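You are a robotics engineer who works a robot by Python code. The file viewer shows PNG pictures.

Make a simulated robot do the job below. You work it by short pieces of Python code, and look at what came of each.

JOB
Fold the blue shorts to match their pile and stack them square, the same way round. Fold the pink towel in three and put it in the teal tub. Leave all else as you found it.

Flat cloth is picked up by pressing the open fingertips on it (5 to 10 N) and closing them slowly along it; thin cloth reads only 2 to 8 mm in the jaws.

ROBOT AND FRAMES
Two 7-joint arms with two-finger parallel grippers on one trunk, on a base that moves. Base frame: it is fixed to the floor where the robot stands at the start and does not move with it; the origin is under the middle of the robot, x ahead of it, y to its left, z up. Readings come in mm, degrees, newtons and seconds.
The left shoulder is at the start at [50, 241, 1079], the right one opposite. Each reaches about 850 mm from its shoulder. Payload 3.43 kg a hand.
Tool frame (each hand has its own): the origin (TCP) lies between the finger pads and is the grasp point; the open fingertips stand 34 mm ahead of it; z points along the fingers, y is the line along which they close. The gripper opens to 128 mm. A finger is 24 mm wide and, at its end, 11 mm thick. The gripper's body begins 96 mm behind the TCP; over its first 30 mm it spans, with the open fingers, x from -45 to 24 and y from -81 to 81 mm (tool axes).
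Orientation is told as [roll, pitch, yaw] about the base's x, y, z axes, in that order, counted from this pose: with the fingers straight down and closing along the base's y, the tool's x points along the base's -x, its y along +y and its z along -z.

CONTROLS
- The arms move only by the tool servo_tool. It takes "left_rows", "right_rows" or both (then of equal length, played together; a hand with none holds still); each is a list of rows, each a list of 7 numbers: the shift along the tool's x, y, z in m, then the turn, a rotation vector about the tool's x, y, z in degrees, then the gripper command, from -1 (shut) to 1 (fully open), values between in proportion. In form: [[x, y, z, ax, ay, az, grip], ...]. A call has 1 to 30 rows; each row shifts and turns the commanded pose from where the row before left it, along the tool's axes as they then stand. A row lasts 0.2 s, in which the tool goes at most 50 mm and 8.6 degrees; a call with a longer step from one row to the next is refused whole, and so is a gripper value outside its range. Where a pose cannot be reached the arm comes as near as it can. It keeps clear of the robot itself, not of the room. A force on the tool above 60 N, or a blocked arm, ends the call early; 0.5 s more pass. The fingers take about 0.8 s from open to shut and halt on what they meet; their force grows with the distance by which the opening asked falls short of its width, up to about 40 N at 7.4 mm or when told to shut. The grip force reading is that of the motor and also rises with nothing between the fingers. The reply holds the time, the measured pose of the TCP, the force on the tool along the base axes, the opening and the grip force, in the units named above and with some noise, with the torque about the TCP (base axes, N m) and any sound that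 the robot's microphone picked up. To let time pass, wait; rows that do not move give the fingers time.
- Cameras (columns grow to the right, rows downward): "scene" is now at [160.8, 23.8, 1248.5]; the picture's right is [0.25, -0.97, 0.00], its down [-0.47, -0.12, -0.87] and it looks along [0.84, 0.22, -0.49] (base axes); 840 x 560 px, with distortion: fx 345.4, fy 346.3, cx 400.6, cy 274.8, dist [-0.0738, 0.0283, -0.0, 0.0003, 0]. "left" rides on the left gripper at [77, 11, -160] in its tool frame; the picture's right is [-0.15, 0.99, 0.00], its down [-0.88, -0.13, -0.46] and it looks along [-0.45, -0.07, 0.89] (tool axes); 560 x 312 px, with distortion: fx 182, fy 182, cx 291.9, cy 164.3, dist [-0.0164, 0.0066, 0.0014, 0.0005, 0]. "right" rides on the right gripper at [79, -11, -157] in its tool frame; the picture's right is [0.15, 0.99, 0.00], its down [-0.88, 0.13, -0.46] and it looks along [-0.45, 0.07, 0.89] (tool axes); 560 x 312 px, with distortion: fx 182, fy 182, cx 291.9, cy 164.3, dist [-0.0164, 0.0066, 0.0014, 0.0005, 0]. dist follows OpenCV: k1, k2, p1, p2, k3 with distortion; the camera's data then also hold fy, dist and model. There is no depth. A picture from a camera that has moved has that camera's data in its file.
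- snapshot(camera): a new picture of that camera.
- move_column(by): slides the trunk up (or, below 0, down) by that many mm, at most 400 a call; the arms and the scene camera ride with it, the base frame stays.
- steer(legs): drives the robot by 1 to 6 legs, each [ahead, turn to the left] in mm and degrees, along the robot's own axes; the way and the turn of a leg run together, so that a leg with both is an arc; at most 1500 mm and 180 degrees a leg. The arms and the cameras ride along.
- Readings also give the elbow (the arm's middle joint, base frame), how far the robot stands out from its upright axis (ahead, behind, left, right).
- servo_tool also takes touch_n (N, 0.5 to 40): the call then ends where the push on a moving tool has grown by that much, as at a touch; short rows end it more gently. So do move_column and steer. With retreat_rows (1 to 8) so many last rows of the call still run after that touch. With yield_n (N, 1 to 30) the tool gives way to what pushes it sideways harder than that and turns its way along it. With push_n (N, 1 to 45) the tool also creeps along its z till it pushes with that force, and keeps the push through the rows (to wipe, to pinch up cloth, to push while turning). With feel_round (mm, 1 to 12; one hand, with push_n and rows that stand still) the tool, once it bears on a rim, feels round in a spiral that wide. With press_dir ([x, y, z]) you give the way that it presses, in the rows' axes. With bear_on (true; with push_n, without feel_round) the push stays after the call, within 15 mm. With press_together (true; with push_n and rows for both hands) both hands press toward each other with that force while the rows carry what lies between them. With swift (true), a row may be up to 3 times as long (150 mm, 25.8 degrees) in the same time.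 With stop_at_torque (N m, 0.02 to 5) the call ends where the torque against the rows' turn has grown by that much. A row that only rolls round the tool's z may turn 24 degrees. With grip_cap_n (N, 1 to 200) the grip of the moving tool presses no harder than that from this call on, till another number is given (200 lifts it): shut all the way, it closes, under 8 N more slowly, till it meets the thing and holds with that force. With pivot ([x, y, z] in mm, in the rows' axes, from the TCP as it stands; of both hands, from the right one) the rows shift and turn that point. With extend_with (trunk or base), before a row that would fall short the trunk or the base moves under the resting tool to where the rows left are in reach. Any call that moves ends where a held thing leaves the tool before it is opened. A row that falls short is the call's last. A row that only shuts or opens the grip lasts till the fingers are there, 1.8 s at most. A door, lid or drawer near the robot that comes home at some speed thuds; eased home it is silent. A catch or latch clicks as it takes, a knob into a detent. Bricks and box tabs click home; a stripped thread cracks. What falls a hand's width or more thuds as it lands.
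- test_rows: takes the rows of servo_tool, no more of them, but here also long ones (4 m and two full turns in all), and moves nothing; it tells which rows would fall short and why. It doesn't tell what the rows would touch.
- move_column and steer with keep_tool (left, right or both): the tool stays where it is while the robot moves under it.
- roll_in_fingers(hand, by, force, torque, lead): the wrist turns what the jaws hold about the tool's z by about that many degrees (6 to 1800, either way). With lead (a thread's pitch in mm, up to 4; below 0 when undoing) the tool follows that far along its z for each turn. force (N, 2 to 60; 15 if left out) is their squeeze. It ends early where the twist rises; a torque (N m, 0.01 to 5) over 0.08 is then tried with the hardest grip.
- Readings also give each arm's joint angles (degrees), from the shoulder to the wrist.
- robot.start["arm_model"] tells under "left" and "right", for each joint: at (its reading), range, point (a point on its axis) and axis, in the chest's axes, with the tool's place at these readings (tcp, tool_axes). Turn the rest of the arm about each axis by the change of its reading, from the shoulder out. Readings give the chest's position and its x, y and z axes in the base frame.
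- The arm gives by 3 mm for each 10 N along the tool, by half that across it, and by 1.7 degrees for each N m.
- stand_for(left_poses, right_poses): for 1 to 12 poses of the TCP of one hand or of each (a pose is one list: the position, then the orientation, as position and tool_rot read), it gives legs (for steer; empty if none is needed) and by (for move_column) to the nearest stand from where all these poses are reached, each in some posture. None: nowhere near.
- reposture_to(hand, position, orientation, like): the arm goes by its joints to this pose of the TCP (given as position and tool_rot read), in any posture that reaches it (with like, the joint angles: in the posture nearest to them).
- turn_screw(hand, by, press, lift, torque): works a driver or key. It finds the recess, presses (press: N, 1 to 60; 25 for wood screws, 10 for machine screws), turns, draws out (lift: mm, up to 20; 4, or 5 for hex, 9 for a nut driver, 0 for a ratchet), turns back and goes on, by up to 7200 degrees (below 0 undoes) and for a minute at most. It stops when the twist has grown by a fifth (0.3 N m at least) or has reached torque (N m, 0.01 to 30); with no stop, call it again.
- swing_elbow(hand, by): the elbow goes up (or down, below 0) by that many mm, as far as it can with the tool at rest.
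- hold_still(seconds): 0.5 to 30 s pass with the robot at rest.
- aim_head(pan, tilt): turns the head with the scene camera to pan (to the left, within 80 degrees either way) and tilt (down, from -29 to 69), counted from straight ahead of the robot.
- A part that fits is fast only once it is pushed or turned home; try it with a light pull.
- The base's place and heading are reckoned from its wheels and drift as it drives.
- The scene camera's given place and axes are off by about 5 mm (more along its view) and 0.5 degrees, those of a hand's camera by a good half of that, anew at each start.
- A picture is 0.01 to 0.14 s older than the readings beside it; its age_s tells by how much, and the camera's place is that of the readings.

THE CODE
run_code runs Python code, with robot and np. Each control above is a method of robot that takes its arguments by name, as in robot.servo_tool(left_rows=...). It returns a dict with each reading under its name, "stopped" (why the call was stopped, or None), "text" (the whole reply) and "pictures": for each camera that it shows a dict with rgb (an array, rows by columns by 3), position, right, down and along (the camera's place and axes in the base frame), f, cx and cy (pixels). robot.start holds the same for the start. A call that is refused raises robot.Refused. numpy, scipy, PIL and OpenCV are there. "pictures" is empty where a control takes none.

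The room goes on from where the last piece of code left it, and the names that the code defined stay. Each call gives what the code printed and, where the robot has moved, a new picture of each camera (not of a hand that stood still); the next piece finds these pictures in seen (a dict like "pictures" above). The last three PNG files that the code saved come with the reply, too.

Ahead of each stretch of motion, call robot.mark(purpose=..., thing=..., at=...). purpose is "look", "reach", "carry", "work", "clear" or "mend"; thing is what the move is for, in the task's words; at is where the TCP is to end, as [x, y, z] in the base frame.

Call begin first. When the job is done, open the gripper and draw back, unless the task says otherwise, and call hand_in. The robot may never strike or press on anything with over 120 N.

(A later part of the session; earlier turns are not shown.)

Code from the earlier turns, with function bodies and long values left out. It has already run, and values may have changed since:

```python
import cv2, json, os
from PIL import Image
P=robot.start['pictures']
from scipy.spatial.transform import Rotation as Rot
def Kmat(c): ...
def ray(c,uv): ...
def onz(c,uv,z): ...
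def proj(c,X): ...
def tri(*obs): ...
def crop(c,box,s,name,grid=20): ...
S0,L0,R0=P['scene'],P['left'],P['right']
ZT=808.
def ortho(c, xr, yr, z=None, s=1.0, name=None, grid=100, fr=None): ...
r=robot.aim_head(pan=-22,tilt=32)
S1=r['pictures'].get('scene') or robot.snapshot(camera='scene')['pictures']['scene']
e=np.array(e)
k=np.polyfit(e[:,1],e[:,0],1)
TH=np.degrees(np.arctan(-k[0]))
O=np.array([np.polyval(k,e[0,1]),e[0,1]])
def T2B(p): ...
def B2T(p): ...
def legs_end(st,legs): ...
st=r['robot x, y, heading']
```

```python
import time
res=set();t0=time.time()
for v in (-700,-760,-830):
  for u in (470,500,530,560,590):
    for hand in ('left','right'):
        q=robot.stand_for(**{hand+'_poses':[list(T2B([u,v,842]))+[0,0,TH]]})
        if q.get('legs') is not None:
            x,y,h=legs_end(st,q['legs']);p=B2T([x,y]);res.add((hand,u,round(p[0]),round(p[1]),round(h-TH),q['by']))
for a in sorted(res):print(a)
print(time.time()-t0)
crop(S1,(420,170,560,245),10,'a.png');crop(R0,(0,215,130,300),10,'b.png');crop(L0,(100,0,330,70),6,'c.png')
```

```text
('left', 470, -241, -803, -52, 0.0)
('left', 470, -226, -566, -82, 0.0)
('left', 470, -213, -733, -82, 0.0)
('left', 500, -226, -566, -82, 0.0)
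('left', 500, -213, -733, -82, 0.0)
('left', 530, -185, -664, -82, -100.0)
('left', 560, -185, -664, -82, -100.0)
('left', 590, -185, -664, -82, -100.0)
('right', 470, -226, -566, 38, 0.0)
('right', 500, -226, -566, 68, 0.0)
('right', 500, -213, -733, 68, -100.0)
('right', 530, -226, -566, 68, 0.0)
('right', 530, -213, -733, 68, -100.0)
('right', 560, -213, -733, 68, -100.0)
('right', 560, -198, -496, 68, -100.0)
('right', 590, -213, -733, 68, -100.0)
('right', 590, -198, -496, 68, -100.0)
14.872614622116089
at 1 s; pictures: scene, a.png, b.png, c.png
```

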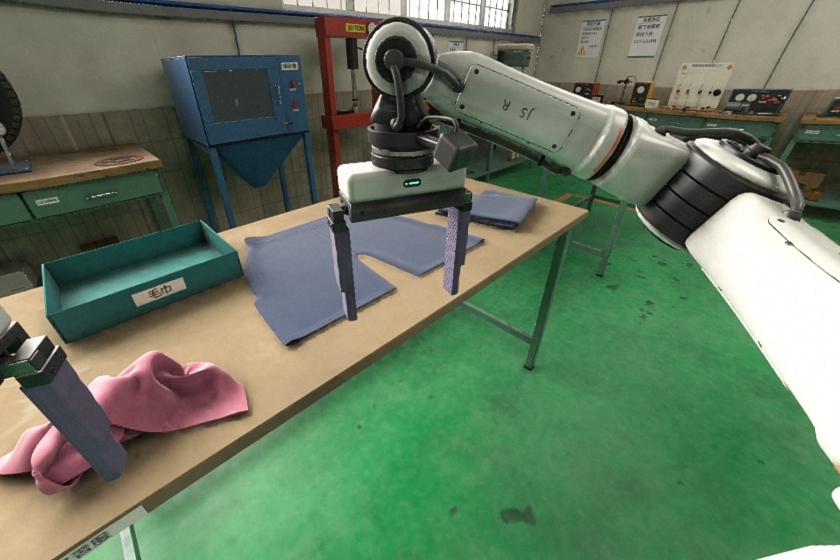

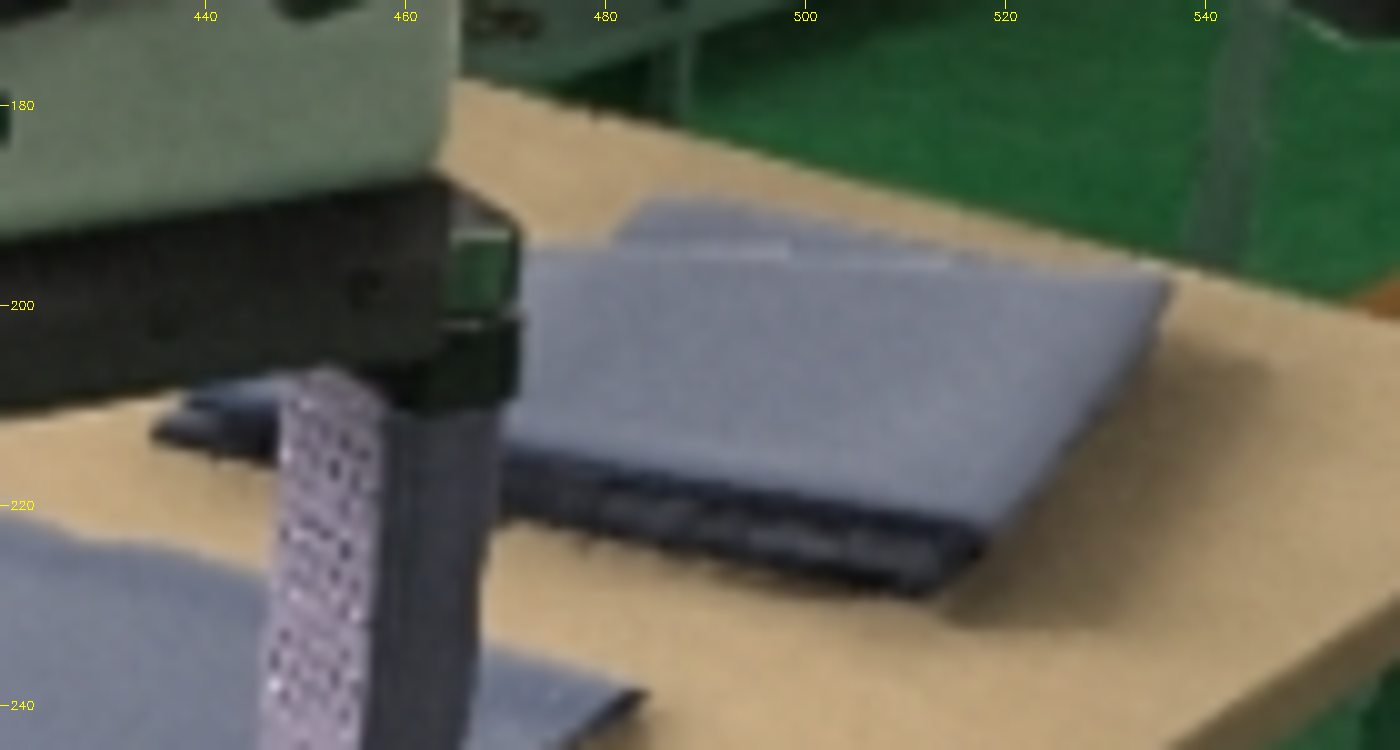

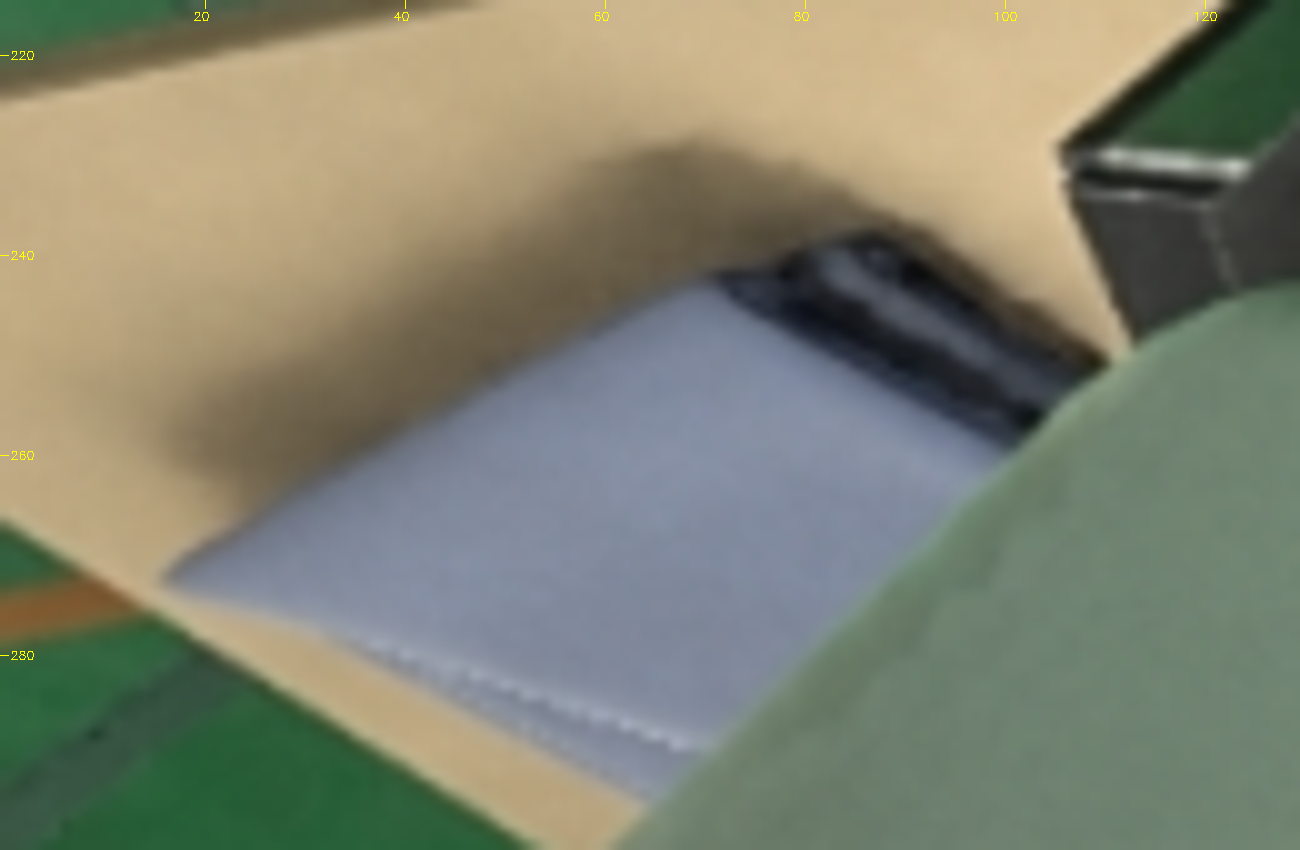

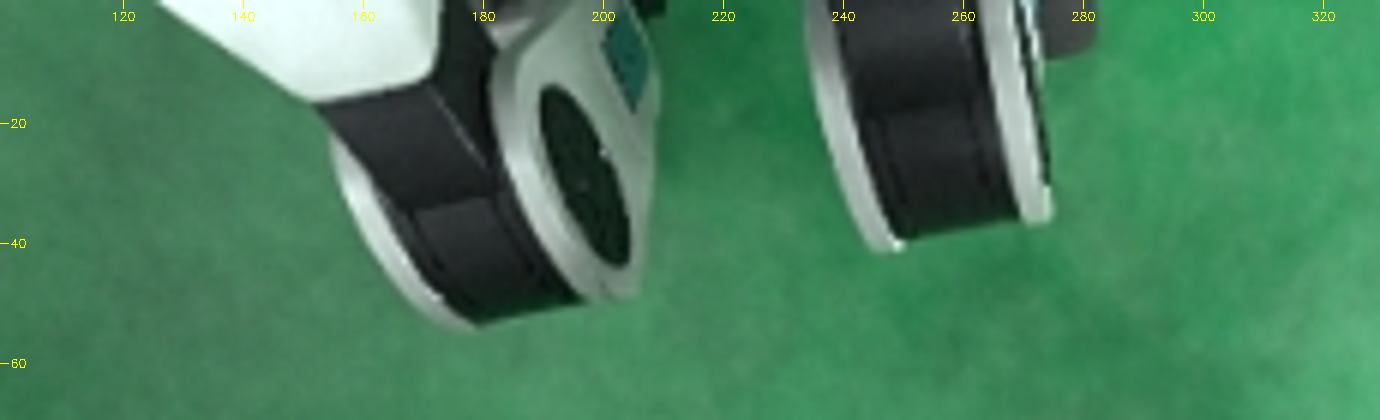

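```python
from scipy.optimize import least_squares
goal=T2B([-185,-775])
def f(p):
    legs=[[120,p[0]],[p[1],0],[260,p[2]]]
    x,y,h=legs_end(st,legs);return [x-goal[0],y-goal[1],(h-TH)*5]
s=least_squares(f,[-55,300,75]).x
legs=[[120,float(s[0])],[float(s[1]),0],[260,float(s[2])]]
print(legs)
for i in range(1,4):
    x,y,h=legs_end(st,legs[:i]);print(B2T([x,y]).round(0),round(h-TH))
robot.mark(purpose="reach",thing="blue shorts",at=[float(v) for v in T2B([200,-562,986])])
r=robot.steer(legs=legs)
print(r['text'])
```

```text
[[120, -58.77981340424529], [317.61056840163326, 0], [260, 80.77392749484241]]
[-418. -307.] -81
[-367. -620.] -81
[-185. -775.] 0
t: 9.9
left_position: [761.1, -35.7, 986.3]
left_tool_rot: [0.0, 0.0, 25.1]
left_contact_force: [-1.0, 1.0, -0.8]
left_moment: [-0.13, -0.36, 0.17]
left_finger_gap: 127.9
left_grasp_force: 0.2
left_joint angles: [105.3, 50.8, -80.5, 113.9, 108.0, -105.2, 66.4]
left_elbow: [532.0, 140.0, 1138.0]
right_position: [1006.9, -340.7, 1014.0]
right_tool_rot: [0.0, 0.0, 25.1]
right_contact_force: [-0.5, -2.6, 0.8]
right_moment: [0.46, -0.12, 0.13]
right_finger_gap: 127.9
right_grasp_force: 0.0
right_joint angles: [103.4, 33.2, -77.8, 87.6, -79.0, 109.7, -122.5]
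right_elbow: [951.0, -617.0, 1145.0]
trunk travel left (down, up): [-250.0, 151.0]
robot x, y, heading: [501.3, -390.2, 25.1]
stands out: [530.0, 280.0, 530.0, 460.0]
chest position: [501.8, -392.0, 1078.7]
chest axes: [[0.9059, 0.4235, 0.0], [-0.4235, 0.9059, -0.0001], [0.0, 0.0001, 1.0]]
head pan, tilt: [-21.9, 32.1]
cut short: leg 3
at 10 s; pictures: scene, right, left
```

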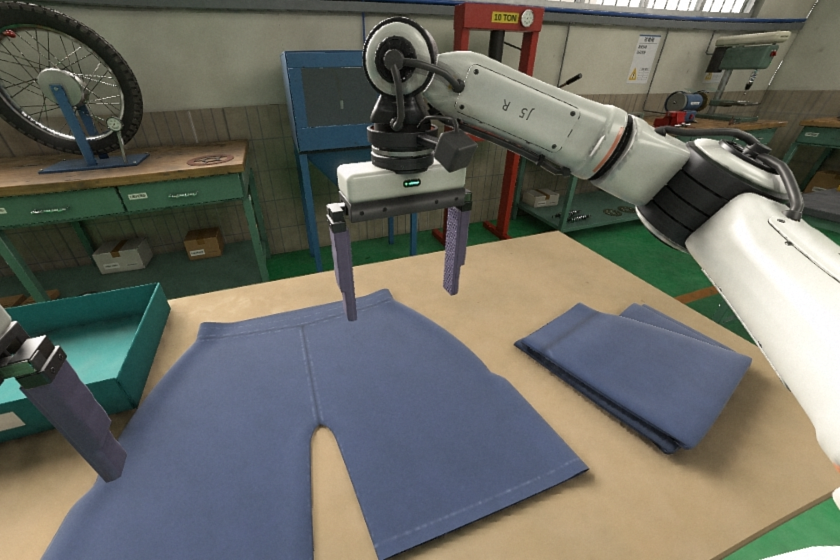

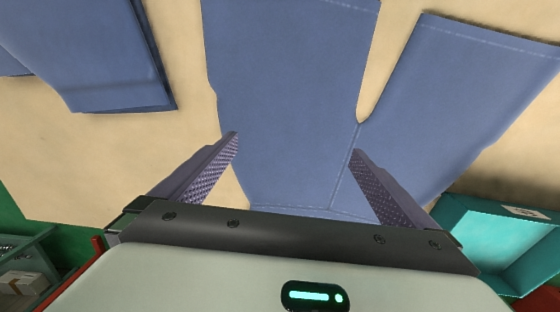

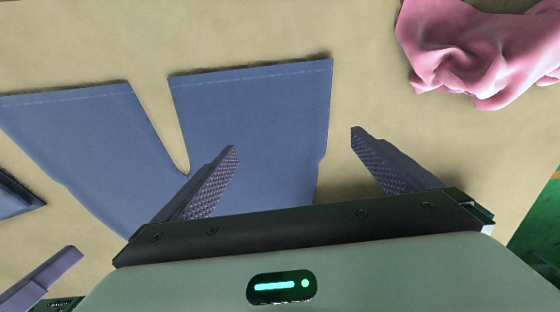

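```python
def snap(cam,n=1):
    cs=[robot.snapshot(camera=cam)['pictures'][cam] for _ in range(n)]
    c=dict(cs[-1]);c['rgb']=np.mean([x['rgb'].astype(float) for x in cs],0).round().astype(np.uint8);return c
S2=snap('scene',6);R2=snap('right',6);L2=snap('left',6)
print(B2T(r['robot x, y, heading'][:2]),S2['position'],B2T(S2['position']))
def gam(c,g=0.7):
    d=dict(c);d['rgb']=(255*(c['rgb']/255.)**g).astype(np.uint8);return d
crop(gam(S2),(500,280,770,470),6,'a.png')
crop(gam(R2),(0,0,200,130),7,'b.png')
ortho(S2,(-50,720),(-1620,-400),fr=(O,TH),name='c.png',s=1.3)
```

```text
[-170.61234225 -768.28133547] [ 657.7 -357.2 1244. ] [ -13.13920211 -795.70705582 1244.        ]
at 10 s; pictures: a.png, b.png, c.png
```

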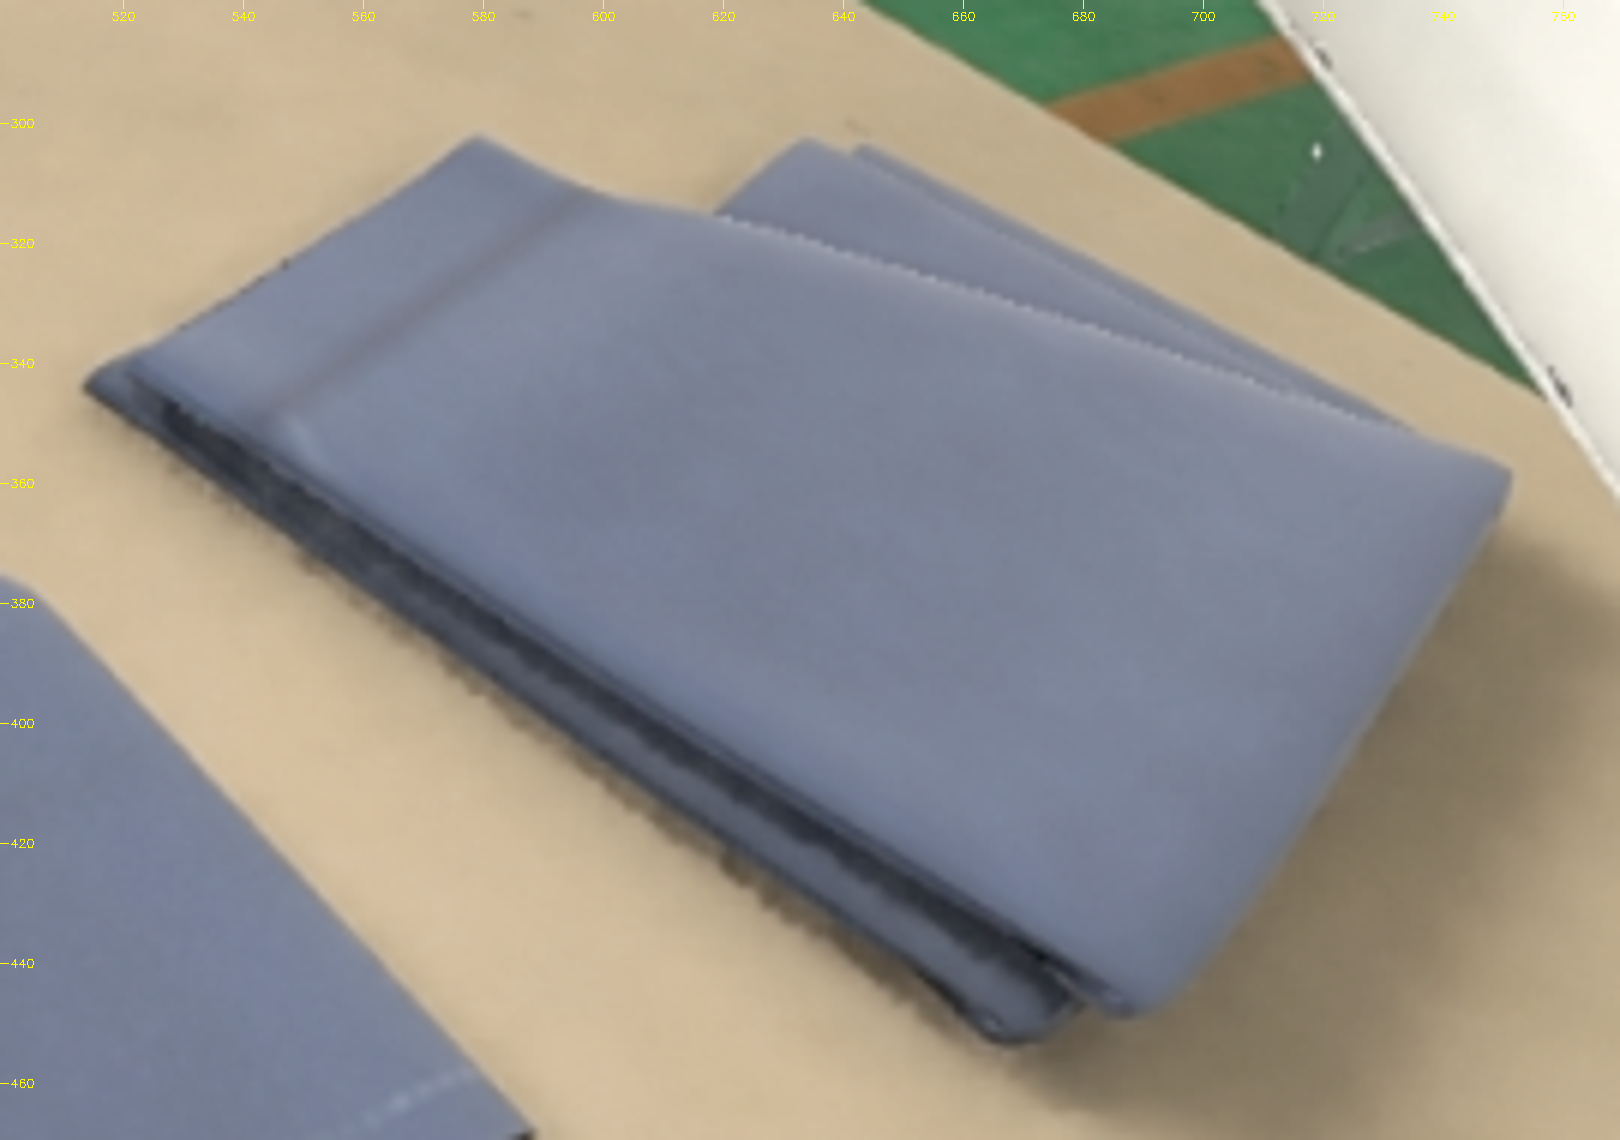

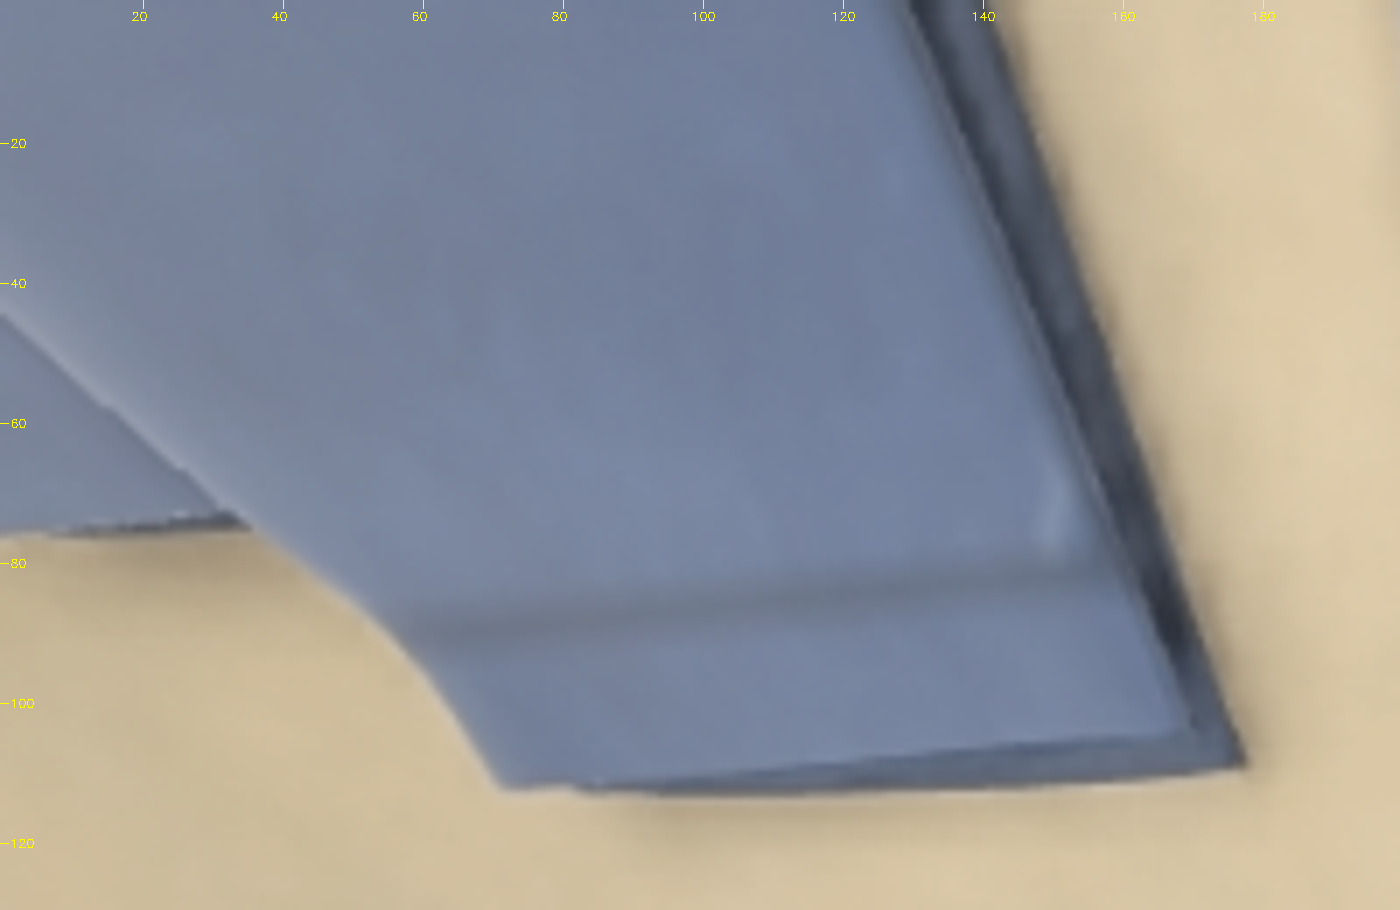

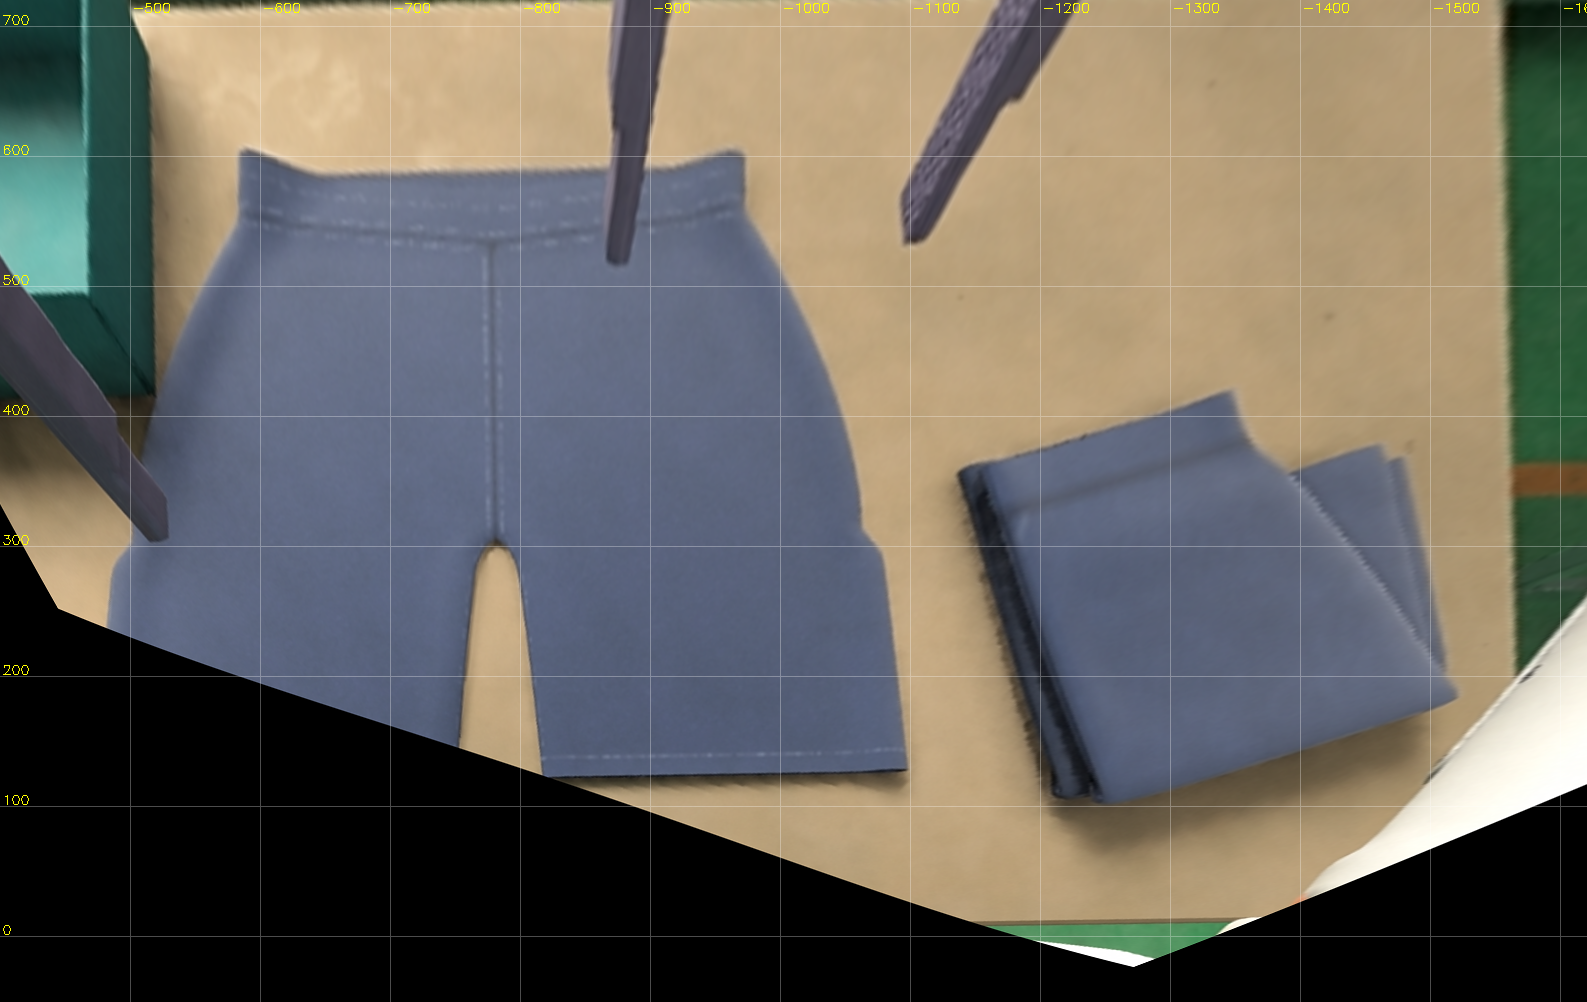

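```python
ortho(L2,(-50,720),(-1250,-50),fr=(O,TH),name='a.png',s=1.2)
ortho(R2,(-50,720),(-1620,-400),fr=(O,TH),name='b.png',s=1.2)
def tT(*obs):
    X,e=tri(*obs);return B2T(X).round(0),e
print('crotch',tT((S2,(321.5,427)),(R2,(360,123)),(L2,(187,175))))
print('R hem in',tT((S2,(378,559)),(L2,(129.5,82))))
print('L hem in',tT((R2,(422,12)),(L2,(167.5,75.5))))
print('pile low far-left',tT((S2,(513.5,344)),(R2,(177.5,109))))
print('pile top far-left',tT((S2,(521.5,339.5)),(R2,(169.5,104))))
print('pile top far-right',tT((S2,(579,302)),(R2,(71,112))))
print('waist seam centre',tT((S2,(301,326)),(R2,(329,209))))
print('table far right',tT((S2,(558,231)),(R2,(25,219))))
crop(gam(S2),(170,270,420,380),6,'c.png')
```

```text
crotch (array([ 302., -776.,  807.]), [7.1, 5.2, 2.7])
R hem in (array([ 119., -815.,  804.]), [6.6, 6.6])
L hem in (array([ 112., -739.,  806.]), [1.8, 1.8])
pile low far-left (array([  342., -1121.,   826.]), [1.4, 1.4])
pile top far-left (array([  330., -1124.,   846.]), [2.2, 2.2])
pile top far-right (array([  377., -1290.,   851.]), [1.4, 1.4])
waist seam centre (array([ 515., -776.,  824.]), [1.8, 1.8])
table far right (array([  699., -1518.,   826.]), [0.8, 0.8])
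at 10 s; pictures: a.png, b.png, c.png
```

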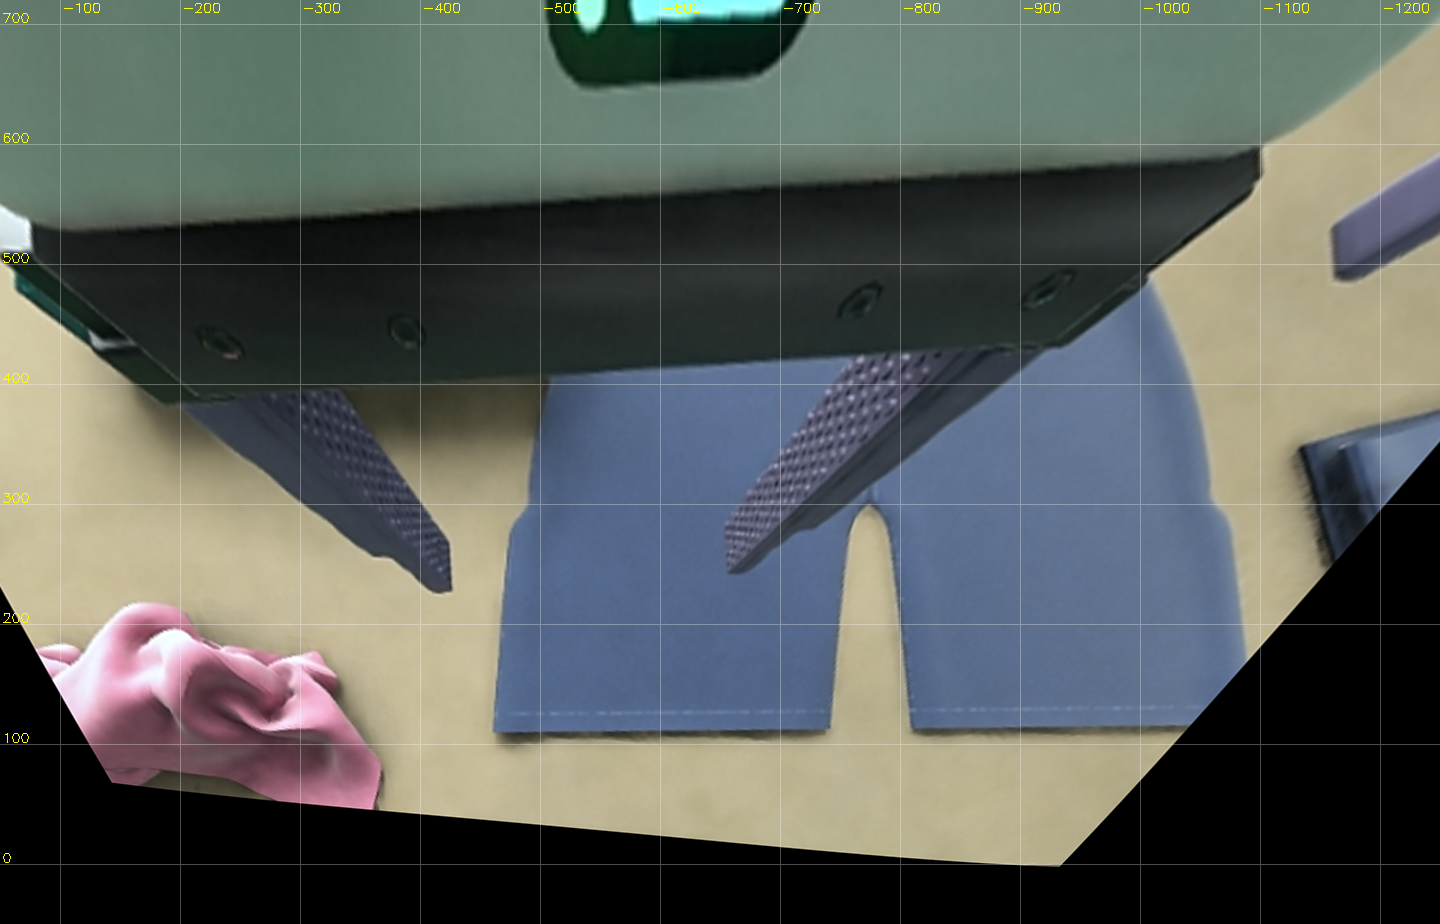

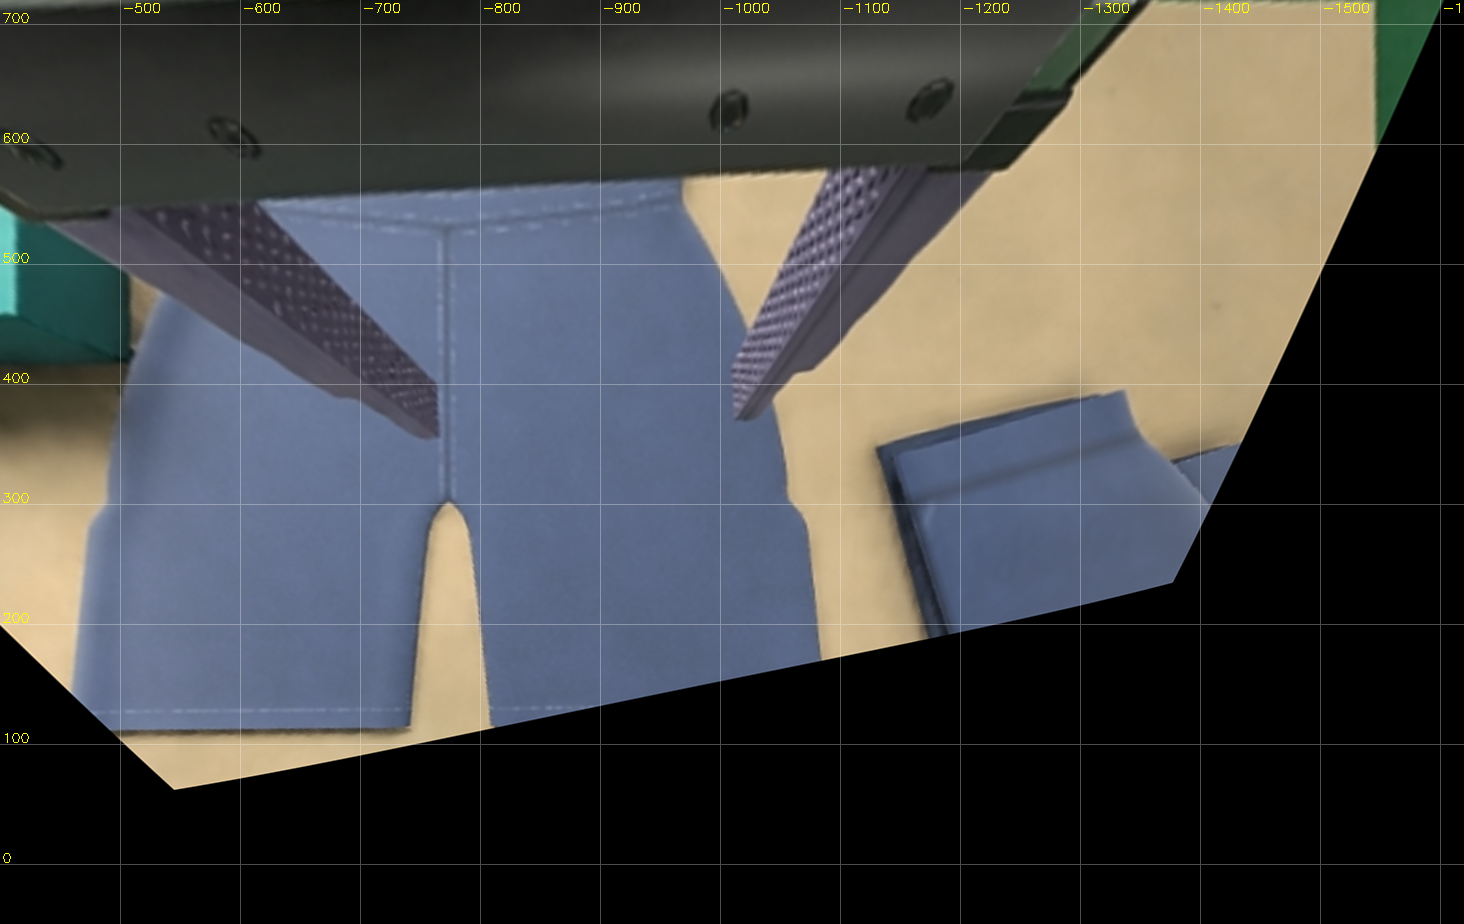

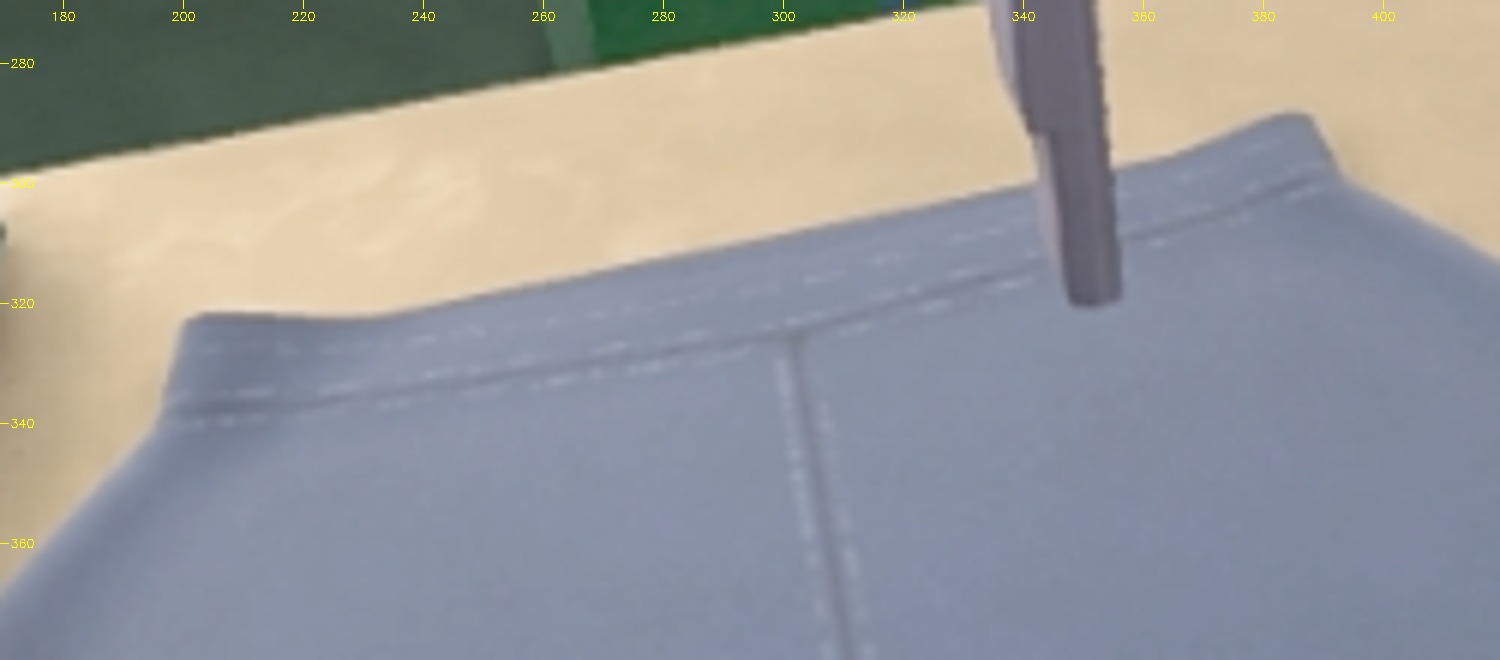

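```python
AM=robot.start['arm_model']
R00=np.diag([-1.,1,-1])
def rpy2R(rpy): return Rot.from_euler('xyz',rpy,degrees=True).as_matrix()@R00
def R2rpy(R): return Rot.from_matrix(R@R00).as_euler('xyz',degrees=True)
def fk(hand,q):
    m=AM[hand];R=np.eye(3);t=np.zeros(3);pts=[]
    for i in range(7):
        p=np.array(m['point'][i]);a=np.array(m['axis'][i]);a=a/np.linalg.norm(a)
        pts.append(R@p+t)
        Ri=Rot.from_rotvec(a*np.radians(q[i]-m['at'][i])).as_matrix()
        t=R@(p-Ri@p)+t;R=R@Ri
    return R@np.array(m['tcp'])+t,R@np.array(m['tool_axes']).T,np.array(pts)
def ik(hand,p,R,q0,w=0.02):
    rg=np.array(AM[hand]['range'])
    def f(q):
        pp,RR,_=fk(hand,q)
        return np.r_[pp-p,Rot.from_matrix(RR@R.T).as_rotvec()*300,(q-q0)*w]
    s=least_squares(f,np.clip(q0,rg[:,0]+1.1,rg[:,1]-1.1),bounds=(rg[:,0]+1,rg[:,1]-1))
    return s.x,np.linalg.norm(s.fun[:6])
def Rz(a): return Rot.from_euler('z',a,degrees=True).as_matrix()
def Ry(a): return Rot.from_euler('y',a,degrees=True).as_matrix()
def Rx(a): return Rot.from_euler('x',a,degrees=True).as_matrix()
def ori(yaw=0,lean=0,roll=0,spin=0):
    # table frame: lean>0 fingers point ahead, roll>0 fingers point left (both after yaw); spin about the fingers first
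    return Rz(yaw)@Rx(roll)@Ry(-lean)@Rz(spin)@R00
def chk(hand,tip,Rt,stand,zc=1079,q0=None):
    Rb=Rz(stand[2]).T
    p=Rb@(np.array(tip,float)-34*Rt[:,2]-np.array([stand[0],stand[1],zc]))
    q0=np.array(AM[hand]['at']) if q0 is None else q0
    q,e=ik(hand,p,Rb@Rt,q0)
    pts=fk(hand,q)[2]
    return q,e,pts
def show(hand,tip,Rt,stand,zc=1079,q0=None):
    q,e,pts=chk(hand,tip,Rt,stand,zc,q0)
    print(hand,tip,'st',stand,'err %.1f'%e,'q',q.round(0),'elb',pts[3].round(0),'wr',pts[5].round(0),'d %.0f'%np.linalg.norm(pts[5]-pts[1]))
    return q
for h in (3,12,20):
    for yaw,lean in ((0,35),(15,35),(15,45),(25,40)):
        print(yaw,lean,end=' ');show('right',[555,-605,805],ori(yaw,lean),(-171,-768,h))
for h in (3,-10,-20):
    for roll in (0,20):
        print(roll,end=' ');show('left',[140,-1065,815],ori(0,0,roll),(-171,-768,h))
    show('right',[555,-945,815],ori(0,35,25),(-171,-768,h))
```

```text
0 35 right [555, -605, 805] st (-171, -768, 3) err 38.4 q [  84.  -22.  -90.   25. -124.   60. -122.] elb [ 328. -106.  -31.] wr [547.  98. -56.] d 605
15 35 right [555, -605, 805] st (-171, -768, 3) err 19.1 q [  84.  -22.  -90.   20. -114.   54. -143.] elb [ 328. -106.  -30.] wr [565.  77. -55.] d 608
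15 45 right [555, -605, 805] st (-171, -768, 3) err 0.0 q [  84.  -19. -103.   30. -118.   47. -127.] elb [ 335. -123.  -33.] wr [547.  85. -83.] d 600
25 40 right [555, -605, 805] st (-171, -768, 3) err 0.1 q [  84.  -19.  -97.   22. -105.   46. -153.] elb [ 335. -121.  -32.] wr [573.  60. -67.] d 607
0 35 right [555, -605, 805] st (-171, -768, 12) err 2.1 q [  85.  -22.  -97.   11. -114.   61. -127.] elb [ 329. -107.  -26.] wr [590.  39. -53.] d 611
15 35 right [555, -605, 805] st (-171, -768, 12) err 0.0 q [  87.   -7.  -98.   35. -111.   58. -132.] elb [ 355. -185.  -19.] wr [589.   0. -53.] d 593
15 45 right [555, -605, 805] st (-171, -768, 12) err 0.0 q [  85.    1.  -99.   53. -130.   55. -113.] elb [ 359. -225.  -31.] wr [553.  -1. -83.] d 564
25 40 right [555, -605, 805] st (-171, -768, 12) err 0.0 q [  85.    3.  -95.   50. -118.   51. -134.] elb [ 359. -237.  -28.] wr [575. -30. -67.] d 570
0 35 right [555, -605, 805] st (-171, -768, 20) err 0.0 q [  88.    1.  -99.   44. -118.   68. -109.] elb [ 360. -229.  -14.] wr [592. -42. -53.] d 580
15 35 right [555, -605, 805] st (-171, -768, 20) err 0.0 q [  87.   10.  -95.   55. -119.   62. -121.] elb [ 358. -277.  -18.] wr [584. -82. -53.] d 560
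15 45 right [555, -605, 805] st (-171, -768, 20) err 0.0 q [  84.   15.  -96.   67. -136.   61. -107.] elb [ 353. -302.  -34.] wr [548. -78. -83.] d 530
25 40 right [555, -605, 805] st (-171, -768, 20) err 0.0 q [  84.   18.  -93.   65. -124.   56. -126.] elb [ 350. -317.  -31.] wr [ 565. -110.  -67.] d 536
0 left [140, -1065, 815] st (-171, -768, 3) err 94.6 q [ 90. -22. -90.  77.  90. -79.  96.] elb [330. 107.   2.] wr [ 305. -193.    2.] d 504
20 left [140, -1065, 815] st (-171, -768, 3) err 168.3 q [ 91. -22. -90.  76.  91. -90.  95.] elb [330. 107.   4.] wr [ 307. -193.    4.] d 505
right [555, -945, 815] st (-171, -768, 3) err 0.0 q [  76.   42.  -79.   73. -102.   47. -138.] elb [ 287. -434.  -54.] wr [ 556. -300.  -63.] d 514
0 left [140, -1065, 815] st (-171, -768, -10) err 35.7 q [ 91. -22. -90.  67.  91. -86.  99.] elb [330. 107.   5.] wr [ 354. -193.    5.] d 530
20 left [140, -1065, 815] st (-171, -768, -10) err 109.3 q [ 90. -22. -90.  66.  92. -97.  98.] elb [330. 107.   2.] wr [ 360. -193.    2.] d 533
right [555, -945, 815] st (-171, -768, -10) err 0.0 q [  79.   17.  -79.   51.  -96.   48. -152.] elb [ 347. -314.  -55.] wr [ 609. -167.  -64.] d 568
0 left [140, -1065, 815] st (-171, -768, -20) err 0.0 q [ 93. -19. -93.  64.  95. -88. 103.] elb [336. 122.  16.] wr [ 394. -173.    6.] d 538
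20 left [140, -1065, 815] st (-171, -768, -20) err 61.9 q [  90.  -22.  -90.   57.   92. -102.  100.] elb [330. 107.  -1.] wr [ 406. -184.   -2.] d 555
right [555, -945, 815] st (-171, -768, -20) err 3.8 q [  81.   -7.  -74.   22.  -90.   49. -171.] elb [ 352. -185.  -45.] wr [625. -59. -64.] d 606
at 10 s; pictures: none, as the robot has not moved
```

```python
from scipy.spatial.transform import Slerp, RotationSpline
from scipy.interpolate import PchipInterpolator, CubicSpline
LAST=r
def upd(q):
    global LAST
    if 'left_position' in q: LAST=q
    return q
def cur(hand,q=None):
    q=q or LAST
    R=Rz(-TH)@rpy2R(q[hand+'_tool_rot']);p=B2T(q[hand+'_position'])
    return p+34*R[:,2],R            # fingertip middle, table frame
def stand(q=None):
    q=q or LAST;s=q['robot x, y, heading'];p=B2T(s[:2]);return (round(p[0],1),round(p[1],1),round(s[2]-TH,1))
def g(mm): return float(np.clip(2*mm/128.-1,-1,1))
GR={'left':128.,'right':128.}
def tcpB(tip,R): return [round(float(v),1) for v in T2B(np.array(tip,float)-34*R[:,2])]
def sample(start,wps,N,ease=True):
    # wps: list of (s, tip, R, gap) with s in (0,1]
    ss=[0]+[w[0] for w in wps];ps=np.array([start[0]]+[w[1] for w in wps],float)
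    Rs=Rot.from_matrix([start[1]]+[w[2] for w in wps]);gs=[start[2]]+[w[3] for w in wps]
    t=np.arange(1,N+1)/N
    if ease and N>3: t=0.5*t+0.5*(t*t*(3-2*t))
    t=np.clip(t,0,1)
    pp=PchipInterpolator(ss,ps)(t);rr=Slerp(ss,Rs)(t).as_matrix();gg=np.interp(t,ss,gs)
    return list(zip(pp,rr,gg))
def torows(start,poses):
    p0,R0_=start[0]-34*start[1][:,2],start[1];rows=[];gl=start[2]
    for k,(tip,R,gp) in enumerate(poses):
        p=tip-34*R[:,2]
        if abs(gp-gl)>=3.2 or gp==poses[-1][2]: gl=gp
        rows.append([float(x) for x in np.r_[R0_.T@(p-p0)/1000,Rot.from_matrix(R0_.T@R).as_rotvec(degrees=True),g(gl)]]);p0,R0_=p,R
    return rows
def plan(left=None,right=None,step=42,rot=8,N=None,starts=None,ease=True):
    W={h:w for h,w in (('left',left),('right',right)) if w}
    st={h:(starts[h] if starts else cur(h)+(GR[h],)) for h in W}
    for n in ([N] if N else range(1,200)):
        out={h:torows(st[h],sample(st[h],W[h],n,ease)) for h in W}
        A=np.array([x for h in W for x in out[h]])
        if np.linalg.norm(A[:,:3],axis=1).max()*1000<=step and np.linalg.norm(A[:,3:6],axis=1).max()<=rot: break
    return {h+'_rows':out[h] for h in W}
def brief(q):
    s='t %.1f stopped %s stand %s zc %.0f'%(q['t'],q['stopped'],stand(q),q['chest position'][2])
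    for h in ('left','right'):
        tip,R=cur(h,q);s+='\n %s tip %s z-axis %s y-axis %s F %s gap %.1f gF %.1f q %s'%(h,tip.round(1),R[:,2].round(2),R[:,1].round(2),q[h+'_contact_force'],q[h+'_finger_gap'],q[h+'_grasp_force'],np.round(q[h+'_joint angles']).astype(int).tolist())
    known=('t:','left_','right_','trunk travel','robot x','stands out','chest','head pan')
    for l in q['text'].split('\n'):
        if not l.startswith(known): s+='\n * '+l
    print(s)
def run(rows,quiet=False,**kw):
    n=len(next(iter(rows.values())))
    for i in range(0,n,30):
        q=upd(robot.servo_tool(**{k:v[i:i+30] for k,v in rows.items()},**kw))
        for k,v in rows.items(): GR[k[:-5]]=(v[i:i+30][-1][6]+1)*64
        if q['stopped']: break
    if not quiet: brief(q)
    return q
def test(left=None,right=None):
    # straight long rows through the listed (tip,R) poses
    kw={}
    for h,w in (('left',left),('right',right)):
        if w: kw[h+'_rows']=torows(cur(h)+(GR[h],),[(np.array(a,float),b,GR[h]) for a,b in w])
    q=robot.test_rows(**kw);print(q['text']);return q
print(stand())
Lp=[([135,-494,850],ori(0,0,0)),([135,-494,803],ori(0,0,0)),([135,-560,930],ori(0,5,-20)),([135,-680,1020],ori(0,10,-30)),([135,-773,1040],ori(0,10,-30)),([137,-880,1010],ori(0,10,-30)),([138,-980,930],ori(0,5,-28)),([140,-1030,818],ori(0,0,-25))]
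Rp=[([540,-605,850],ori(20,42)),([540,-605,803],ori(20,42)),([542,-650,870],ori(15,42)),([544,-720,920],ori(10,38)),([545,-773,930],ori(5,35)),([546,-830,915],ori(0,35,10)),([547,-890,870],ori(0,35,20)),([548,-918,820],ori(0,35,25))]
test(Lp,Rp)
for (a,b) in Rp: show('right',a,b,stand())
for (a,b) in Lp: show('left',a,b,stand())
```

```text
(np.float64(-170.6), np.float64(-768.3), np.float64(3.3))
every row is in reach
right [540, -605, 850] st (np.float64(-170.6), np.float64(-768.3), np.float64(3.3)) err 0.0 q [  89.  -12.  -97.   41. -115.   53. -133.] elb [ 349. -156.   -5.] wr [546.  70. -28.] d 586
right [540, -605, 803] st (np.float64(-170.6), np.float64(-768.3), np.float64(3.3)) err 0.0 q [  85.  -14.  -99.   38. -117.   49. -132.] elb [ 345. -149.  -30.] wr [546.  70. -75.] d 590
right [542, -650, 870] st (np.float64(-170.6), np.float64(-768.3), np.float64(3.3)) err 0.0 q [  92.   -4.  -95.   52. -119.   59. -125.] elb [ 357. -197.    7.] wr [541.  41.  -8.] d 566
right [544, -720, 920] st (np.float64(-170.6), np.float64(-768.3), np.float64(3.3)) err 0.0 q [  97.    4.  -91.   58. -113.   68. -128.] elb [ 359. -243.   36.] wr [551. -12.  54.] d 554
right [545, -773, 930] st (np.float64(-170.6), np.float64(-768.3), np.float64(3.3)) err 0.0 q [  98.    9.  -90.   60. -111.   73. -128.] elb [ 356. -270.   44.] wr [559. -50.  72.] d 549
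right [546, -830, 915] st (np.float64(-170.6), np.float64(-768.3), np.float64(3.3)) err 0.0 q [  93.   23.  -85.   71. -112.   68. -122.] elb [ 343. -343.   19.] wr [ 555. -132.   54.] d 519
right [547, -890, 870] st (np.float64(-170.6), np.float64(-768.3), np.float64(3.3)) err 0.0 q [  84.   36.  -80.   78. -109.   57. -126.] elb [ 310. -409.  -24.] wr [ 550. -229.   -1.] d 501
right [548, -918, 820] st (np.float64(-170.6), np.float64(-768.3), np.float64(3.3)) err 0.0 q [  77.   41.  -79.   77. -106.   48. -132.] elb [ 291. -430.  -53.] wr [ 549. -275.  -58.] d 503
left [135, -494, 850] st (np.float64(-170.6), np.float64(-768.3), np.float64(3.3)) err 0.0 q [ 96.  68. -87. 134.  97. -95.  63.] elb [182. 522.  14.] wr [321. 256.  41.] d 274
left [135, -494, 803] st (np.float64(-170.6), np.float64(-768.3), np.float64(3.3)) err 0.0 q [ 90.  69. -92. 135.  89. -89.  63.] elb [181. 523.  -0.] wr [321. 256.  -6.] d 271
left [135, -560, 930] st (np.float64(-170.6), np.float64(-768.3), np.float64(3.3)) err 0.0 q [101.  74. -77. 134. 114. -84.  61.] elb [152. 534.  24.] wr [299. 284. 104.] d 273
left [135, -680, 1020] st (np.float64(-170.6), np.float64(-768.3), np.float64(3.3)) err 0.0 q [107.  55. -67. 133. 117. -78.  85.] elb [233. 484.  63.] wr [271. 206. 171.] d 282
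left [135, -773, 1040] st (np.float64(-170.6), np.float64(-768.3), np.float64(3.3)) err 0.0 q [110.  34. -68. 125. 111. -77.  99.] elb [299. 398. 100.] wr [266. 113. 191.] d 315
left [137, -880, 1010] st (np.float64(-170.6), np.float64(-768.3), np.float64(3.3)) err 0.0 q [107.  12. -72. 117.  97. -75. 109.] elb [342. 288.  95.] wr [262.   6. 161.] d 355
left [138, -980, 930] st (np.float64(-170.6), np.float64(-768.3), np.float64(3.3)) err 0.0 q [ 97.  -7. -80. 100.  87. -72. 107.] elb [353. 187.  43.] wr [ 280. -102.   88.] d 422
left [140, -1030, 818] st (np.float64(-170.6), np.float64(-768.3), np.float64(3.3)) err 0.0 q [ 85. -17. -89.  85.  81. -67.  98.] elb [340. 133. -26.] wr [ 302. -165.  -16.] d 478
at 10 s; pictures: scene
```

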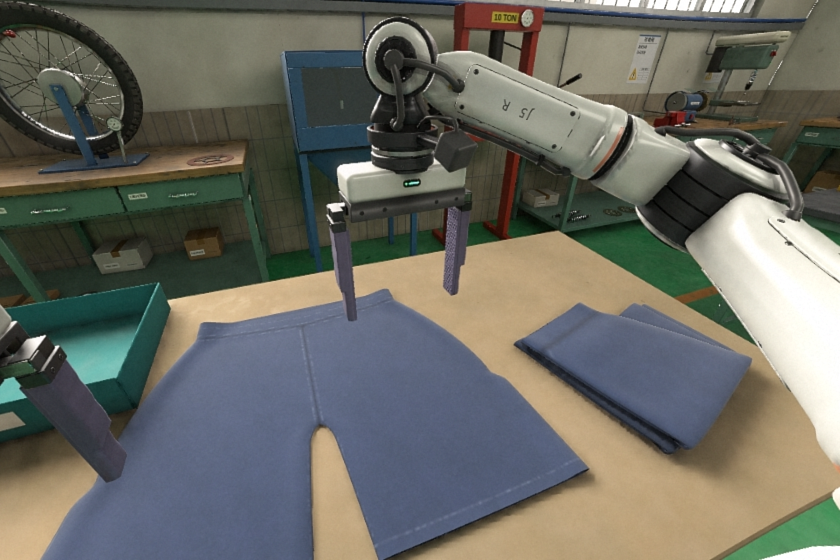

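```python
def stand(q=None):
    q=q or LAST;s=q['robot x, y, heading'];p=B2T(s[:2]);return (round(float(p[0]),1),round(float(p[1]),1),round(float(s[2]-TH),1))
RL=ori(0,0,0);RR=ori(20,43)
robot.mark(purpose="reach",thing="blue shorts",at=tcpB([550,-605,850],RR))
upd(robot.aim_head(pan=0,tilt=48))
q=run(plan(left=[(1,[132,-497,848],RL,50)],right=[(0.55,[470,-730,925],ori(12,28),80),(1,[550,-605,850],RR,50)]))
```

```text
t 14.1 stopped None stand (-170.5, -768.3, 3.3) zc 1078
 left tip [ 131.6 -497.4  847.5] z-axis [-0.  0. -1.] y-axis [-0.  1.  0.] F [0.1, 0.8, 0.5] gap 49.8 gF 0.0 q [94, 68, -85, 135, 97, -95, 64]
 right tip [ 549.4 -605.   849.8] z-axis [ 0.64  0.23 -0.73] y-axis [-0.34  0.94 -0.  ] F [-0.5, -1.6, -0.7] gap 49.9 gF 0.1 q [89, -14, -98, 36, -114, 51, -135]
 * left joints allow a turn about the tool's z of: [230.0, -110.0]
 * right joints allow a turn about the tool's z of: [310.0, -40.0]
at 14 s; pictures: scene, right, left
```

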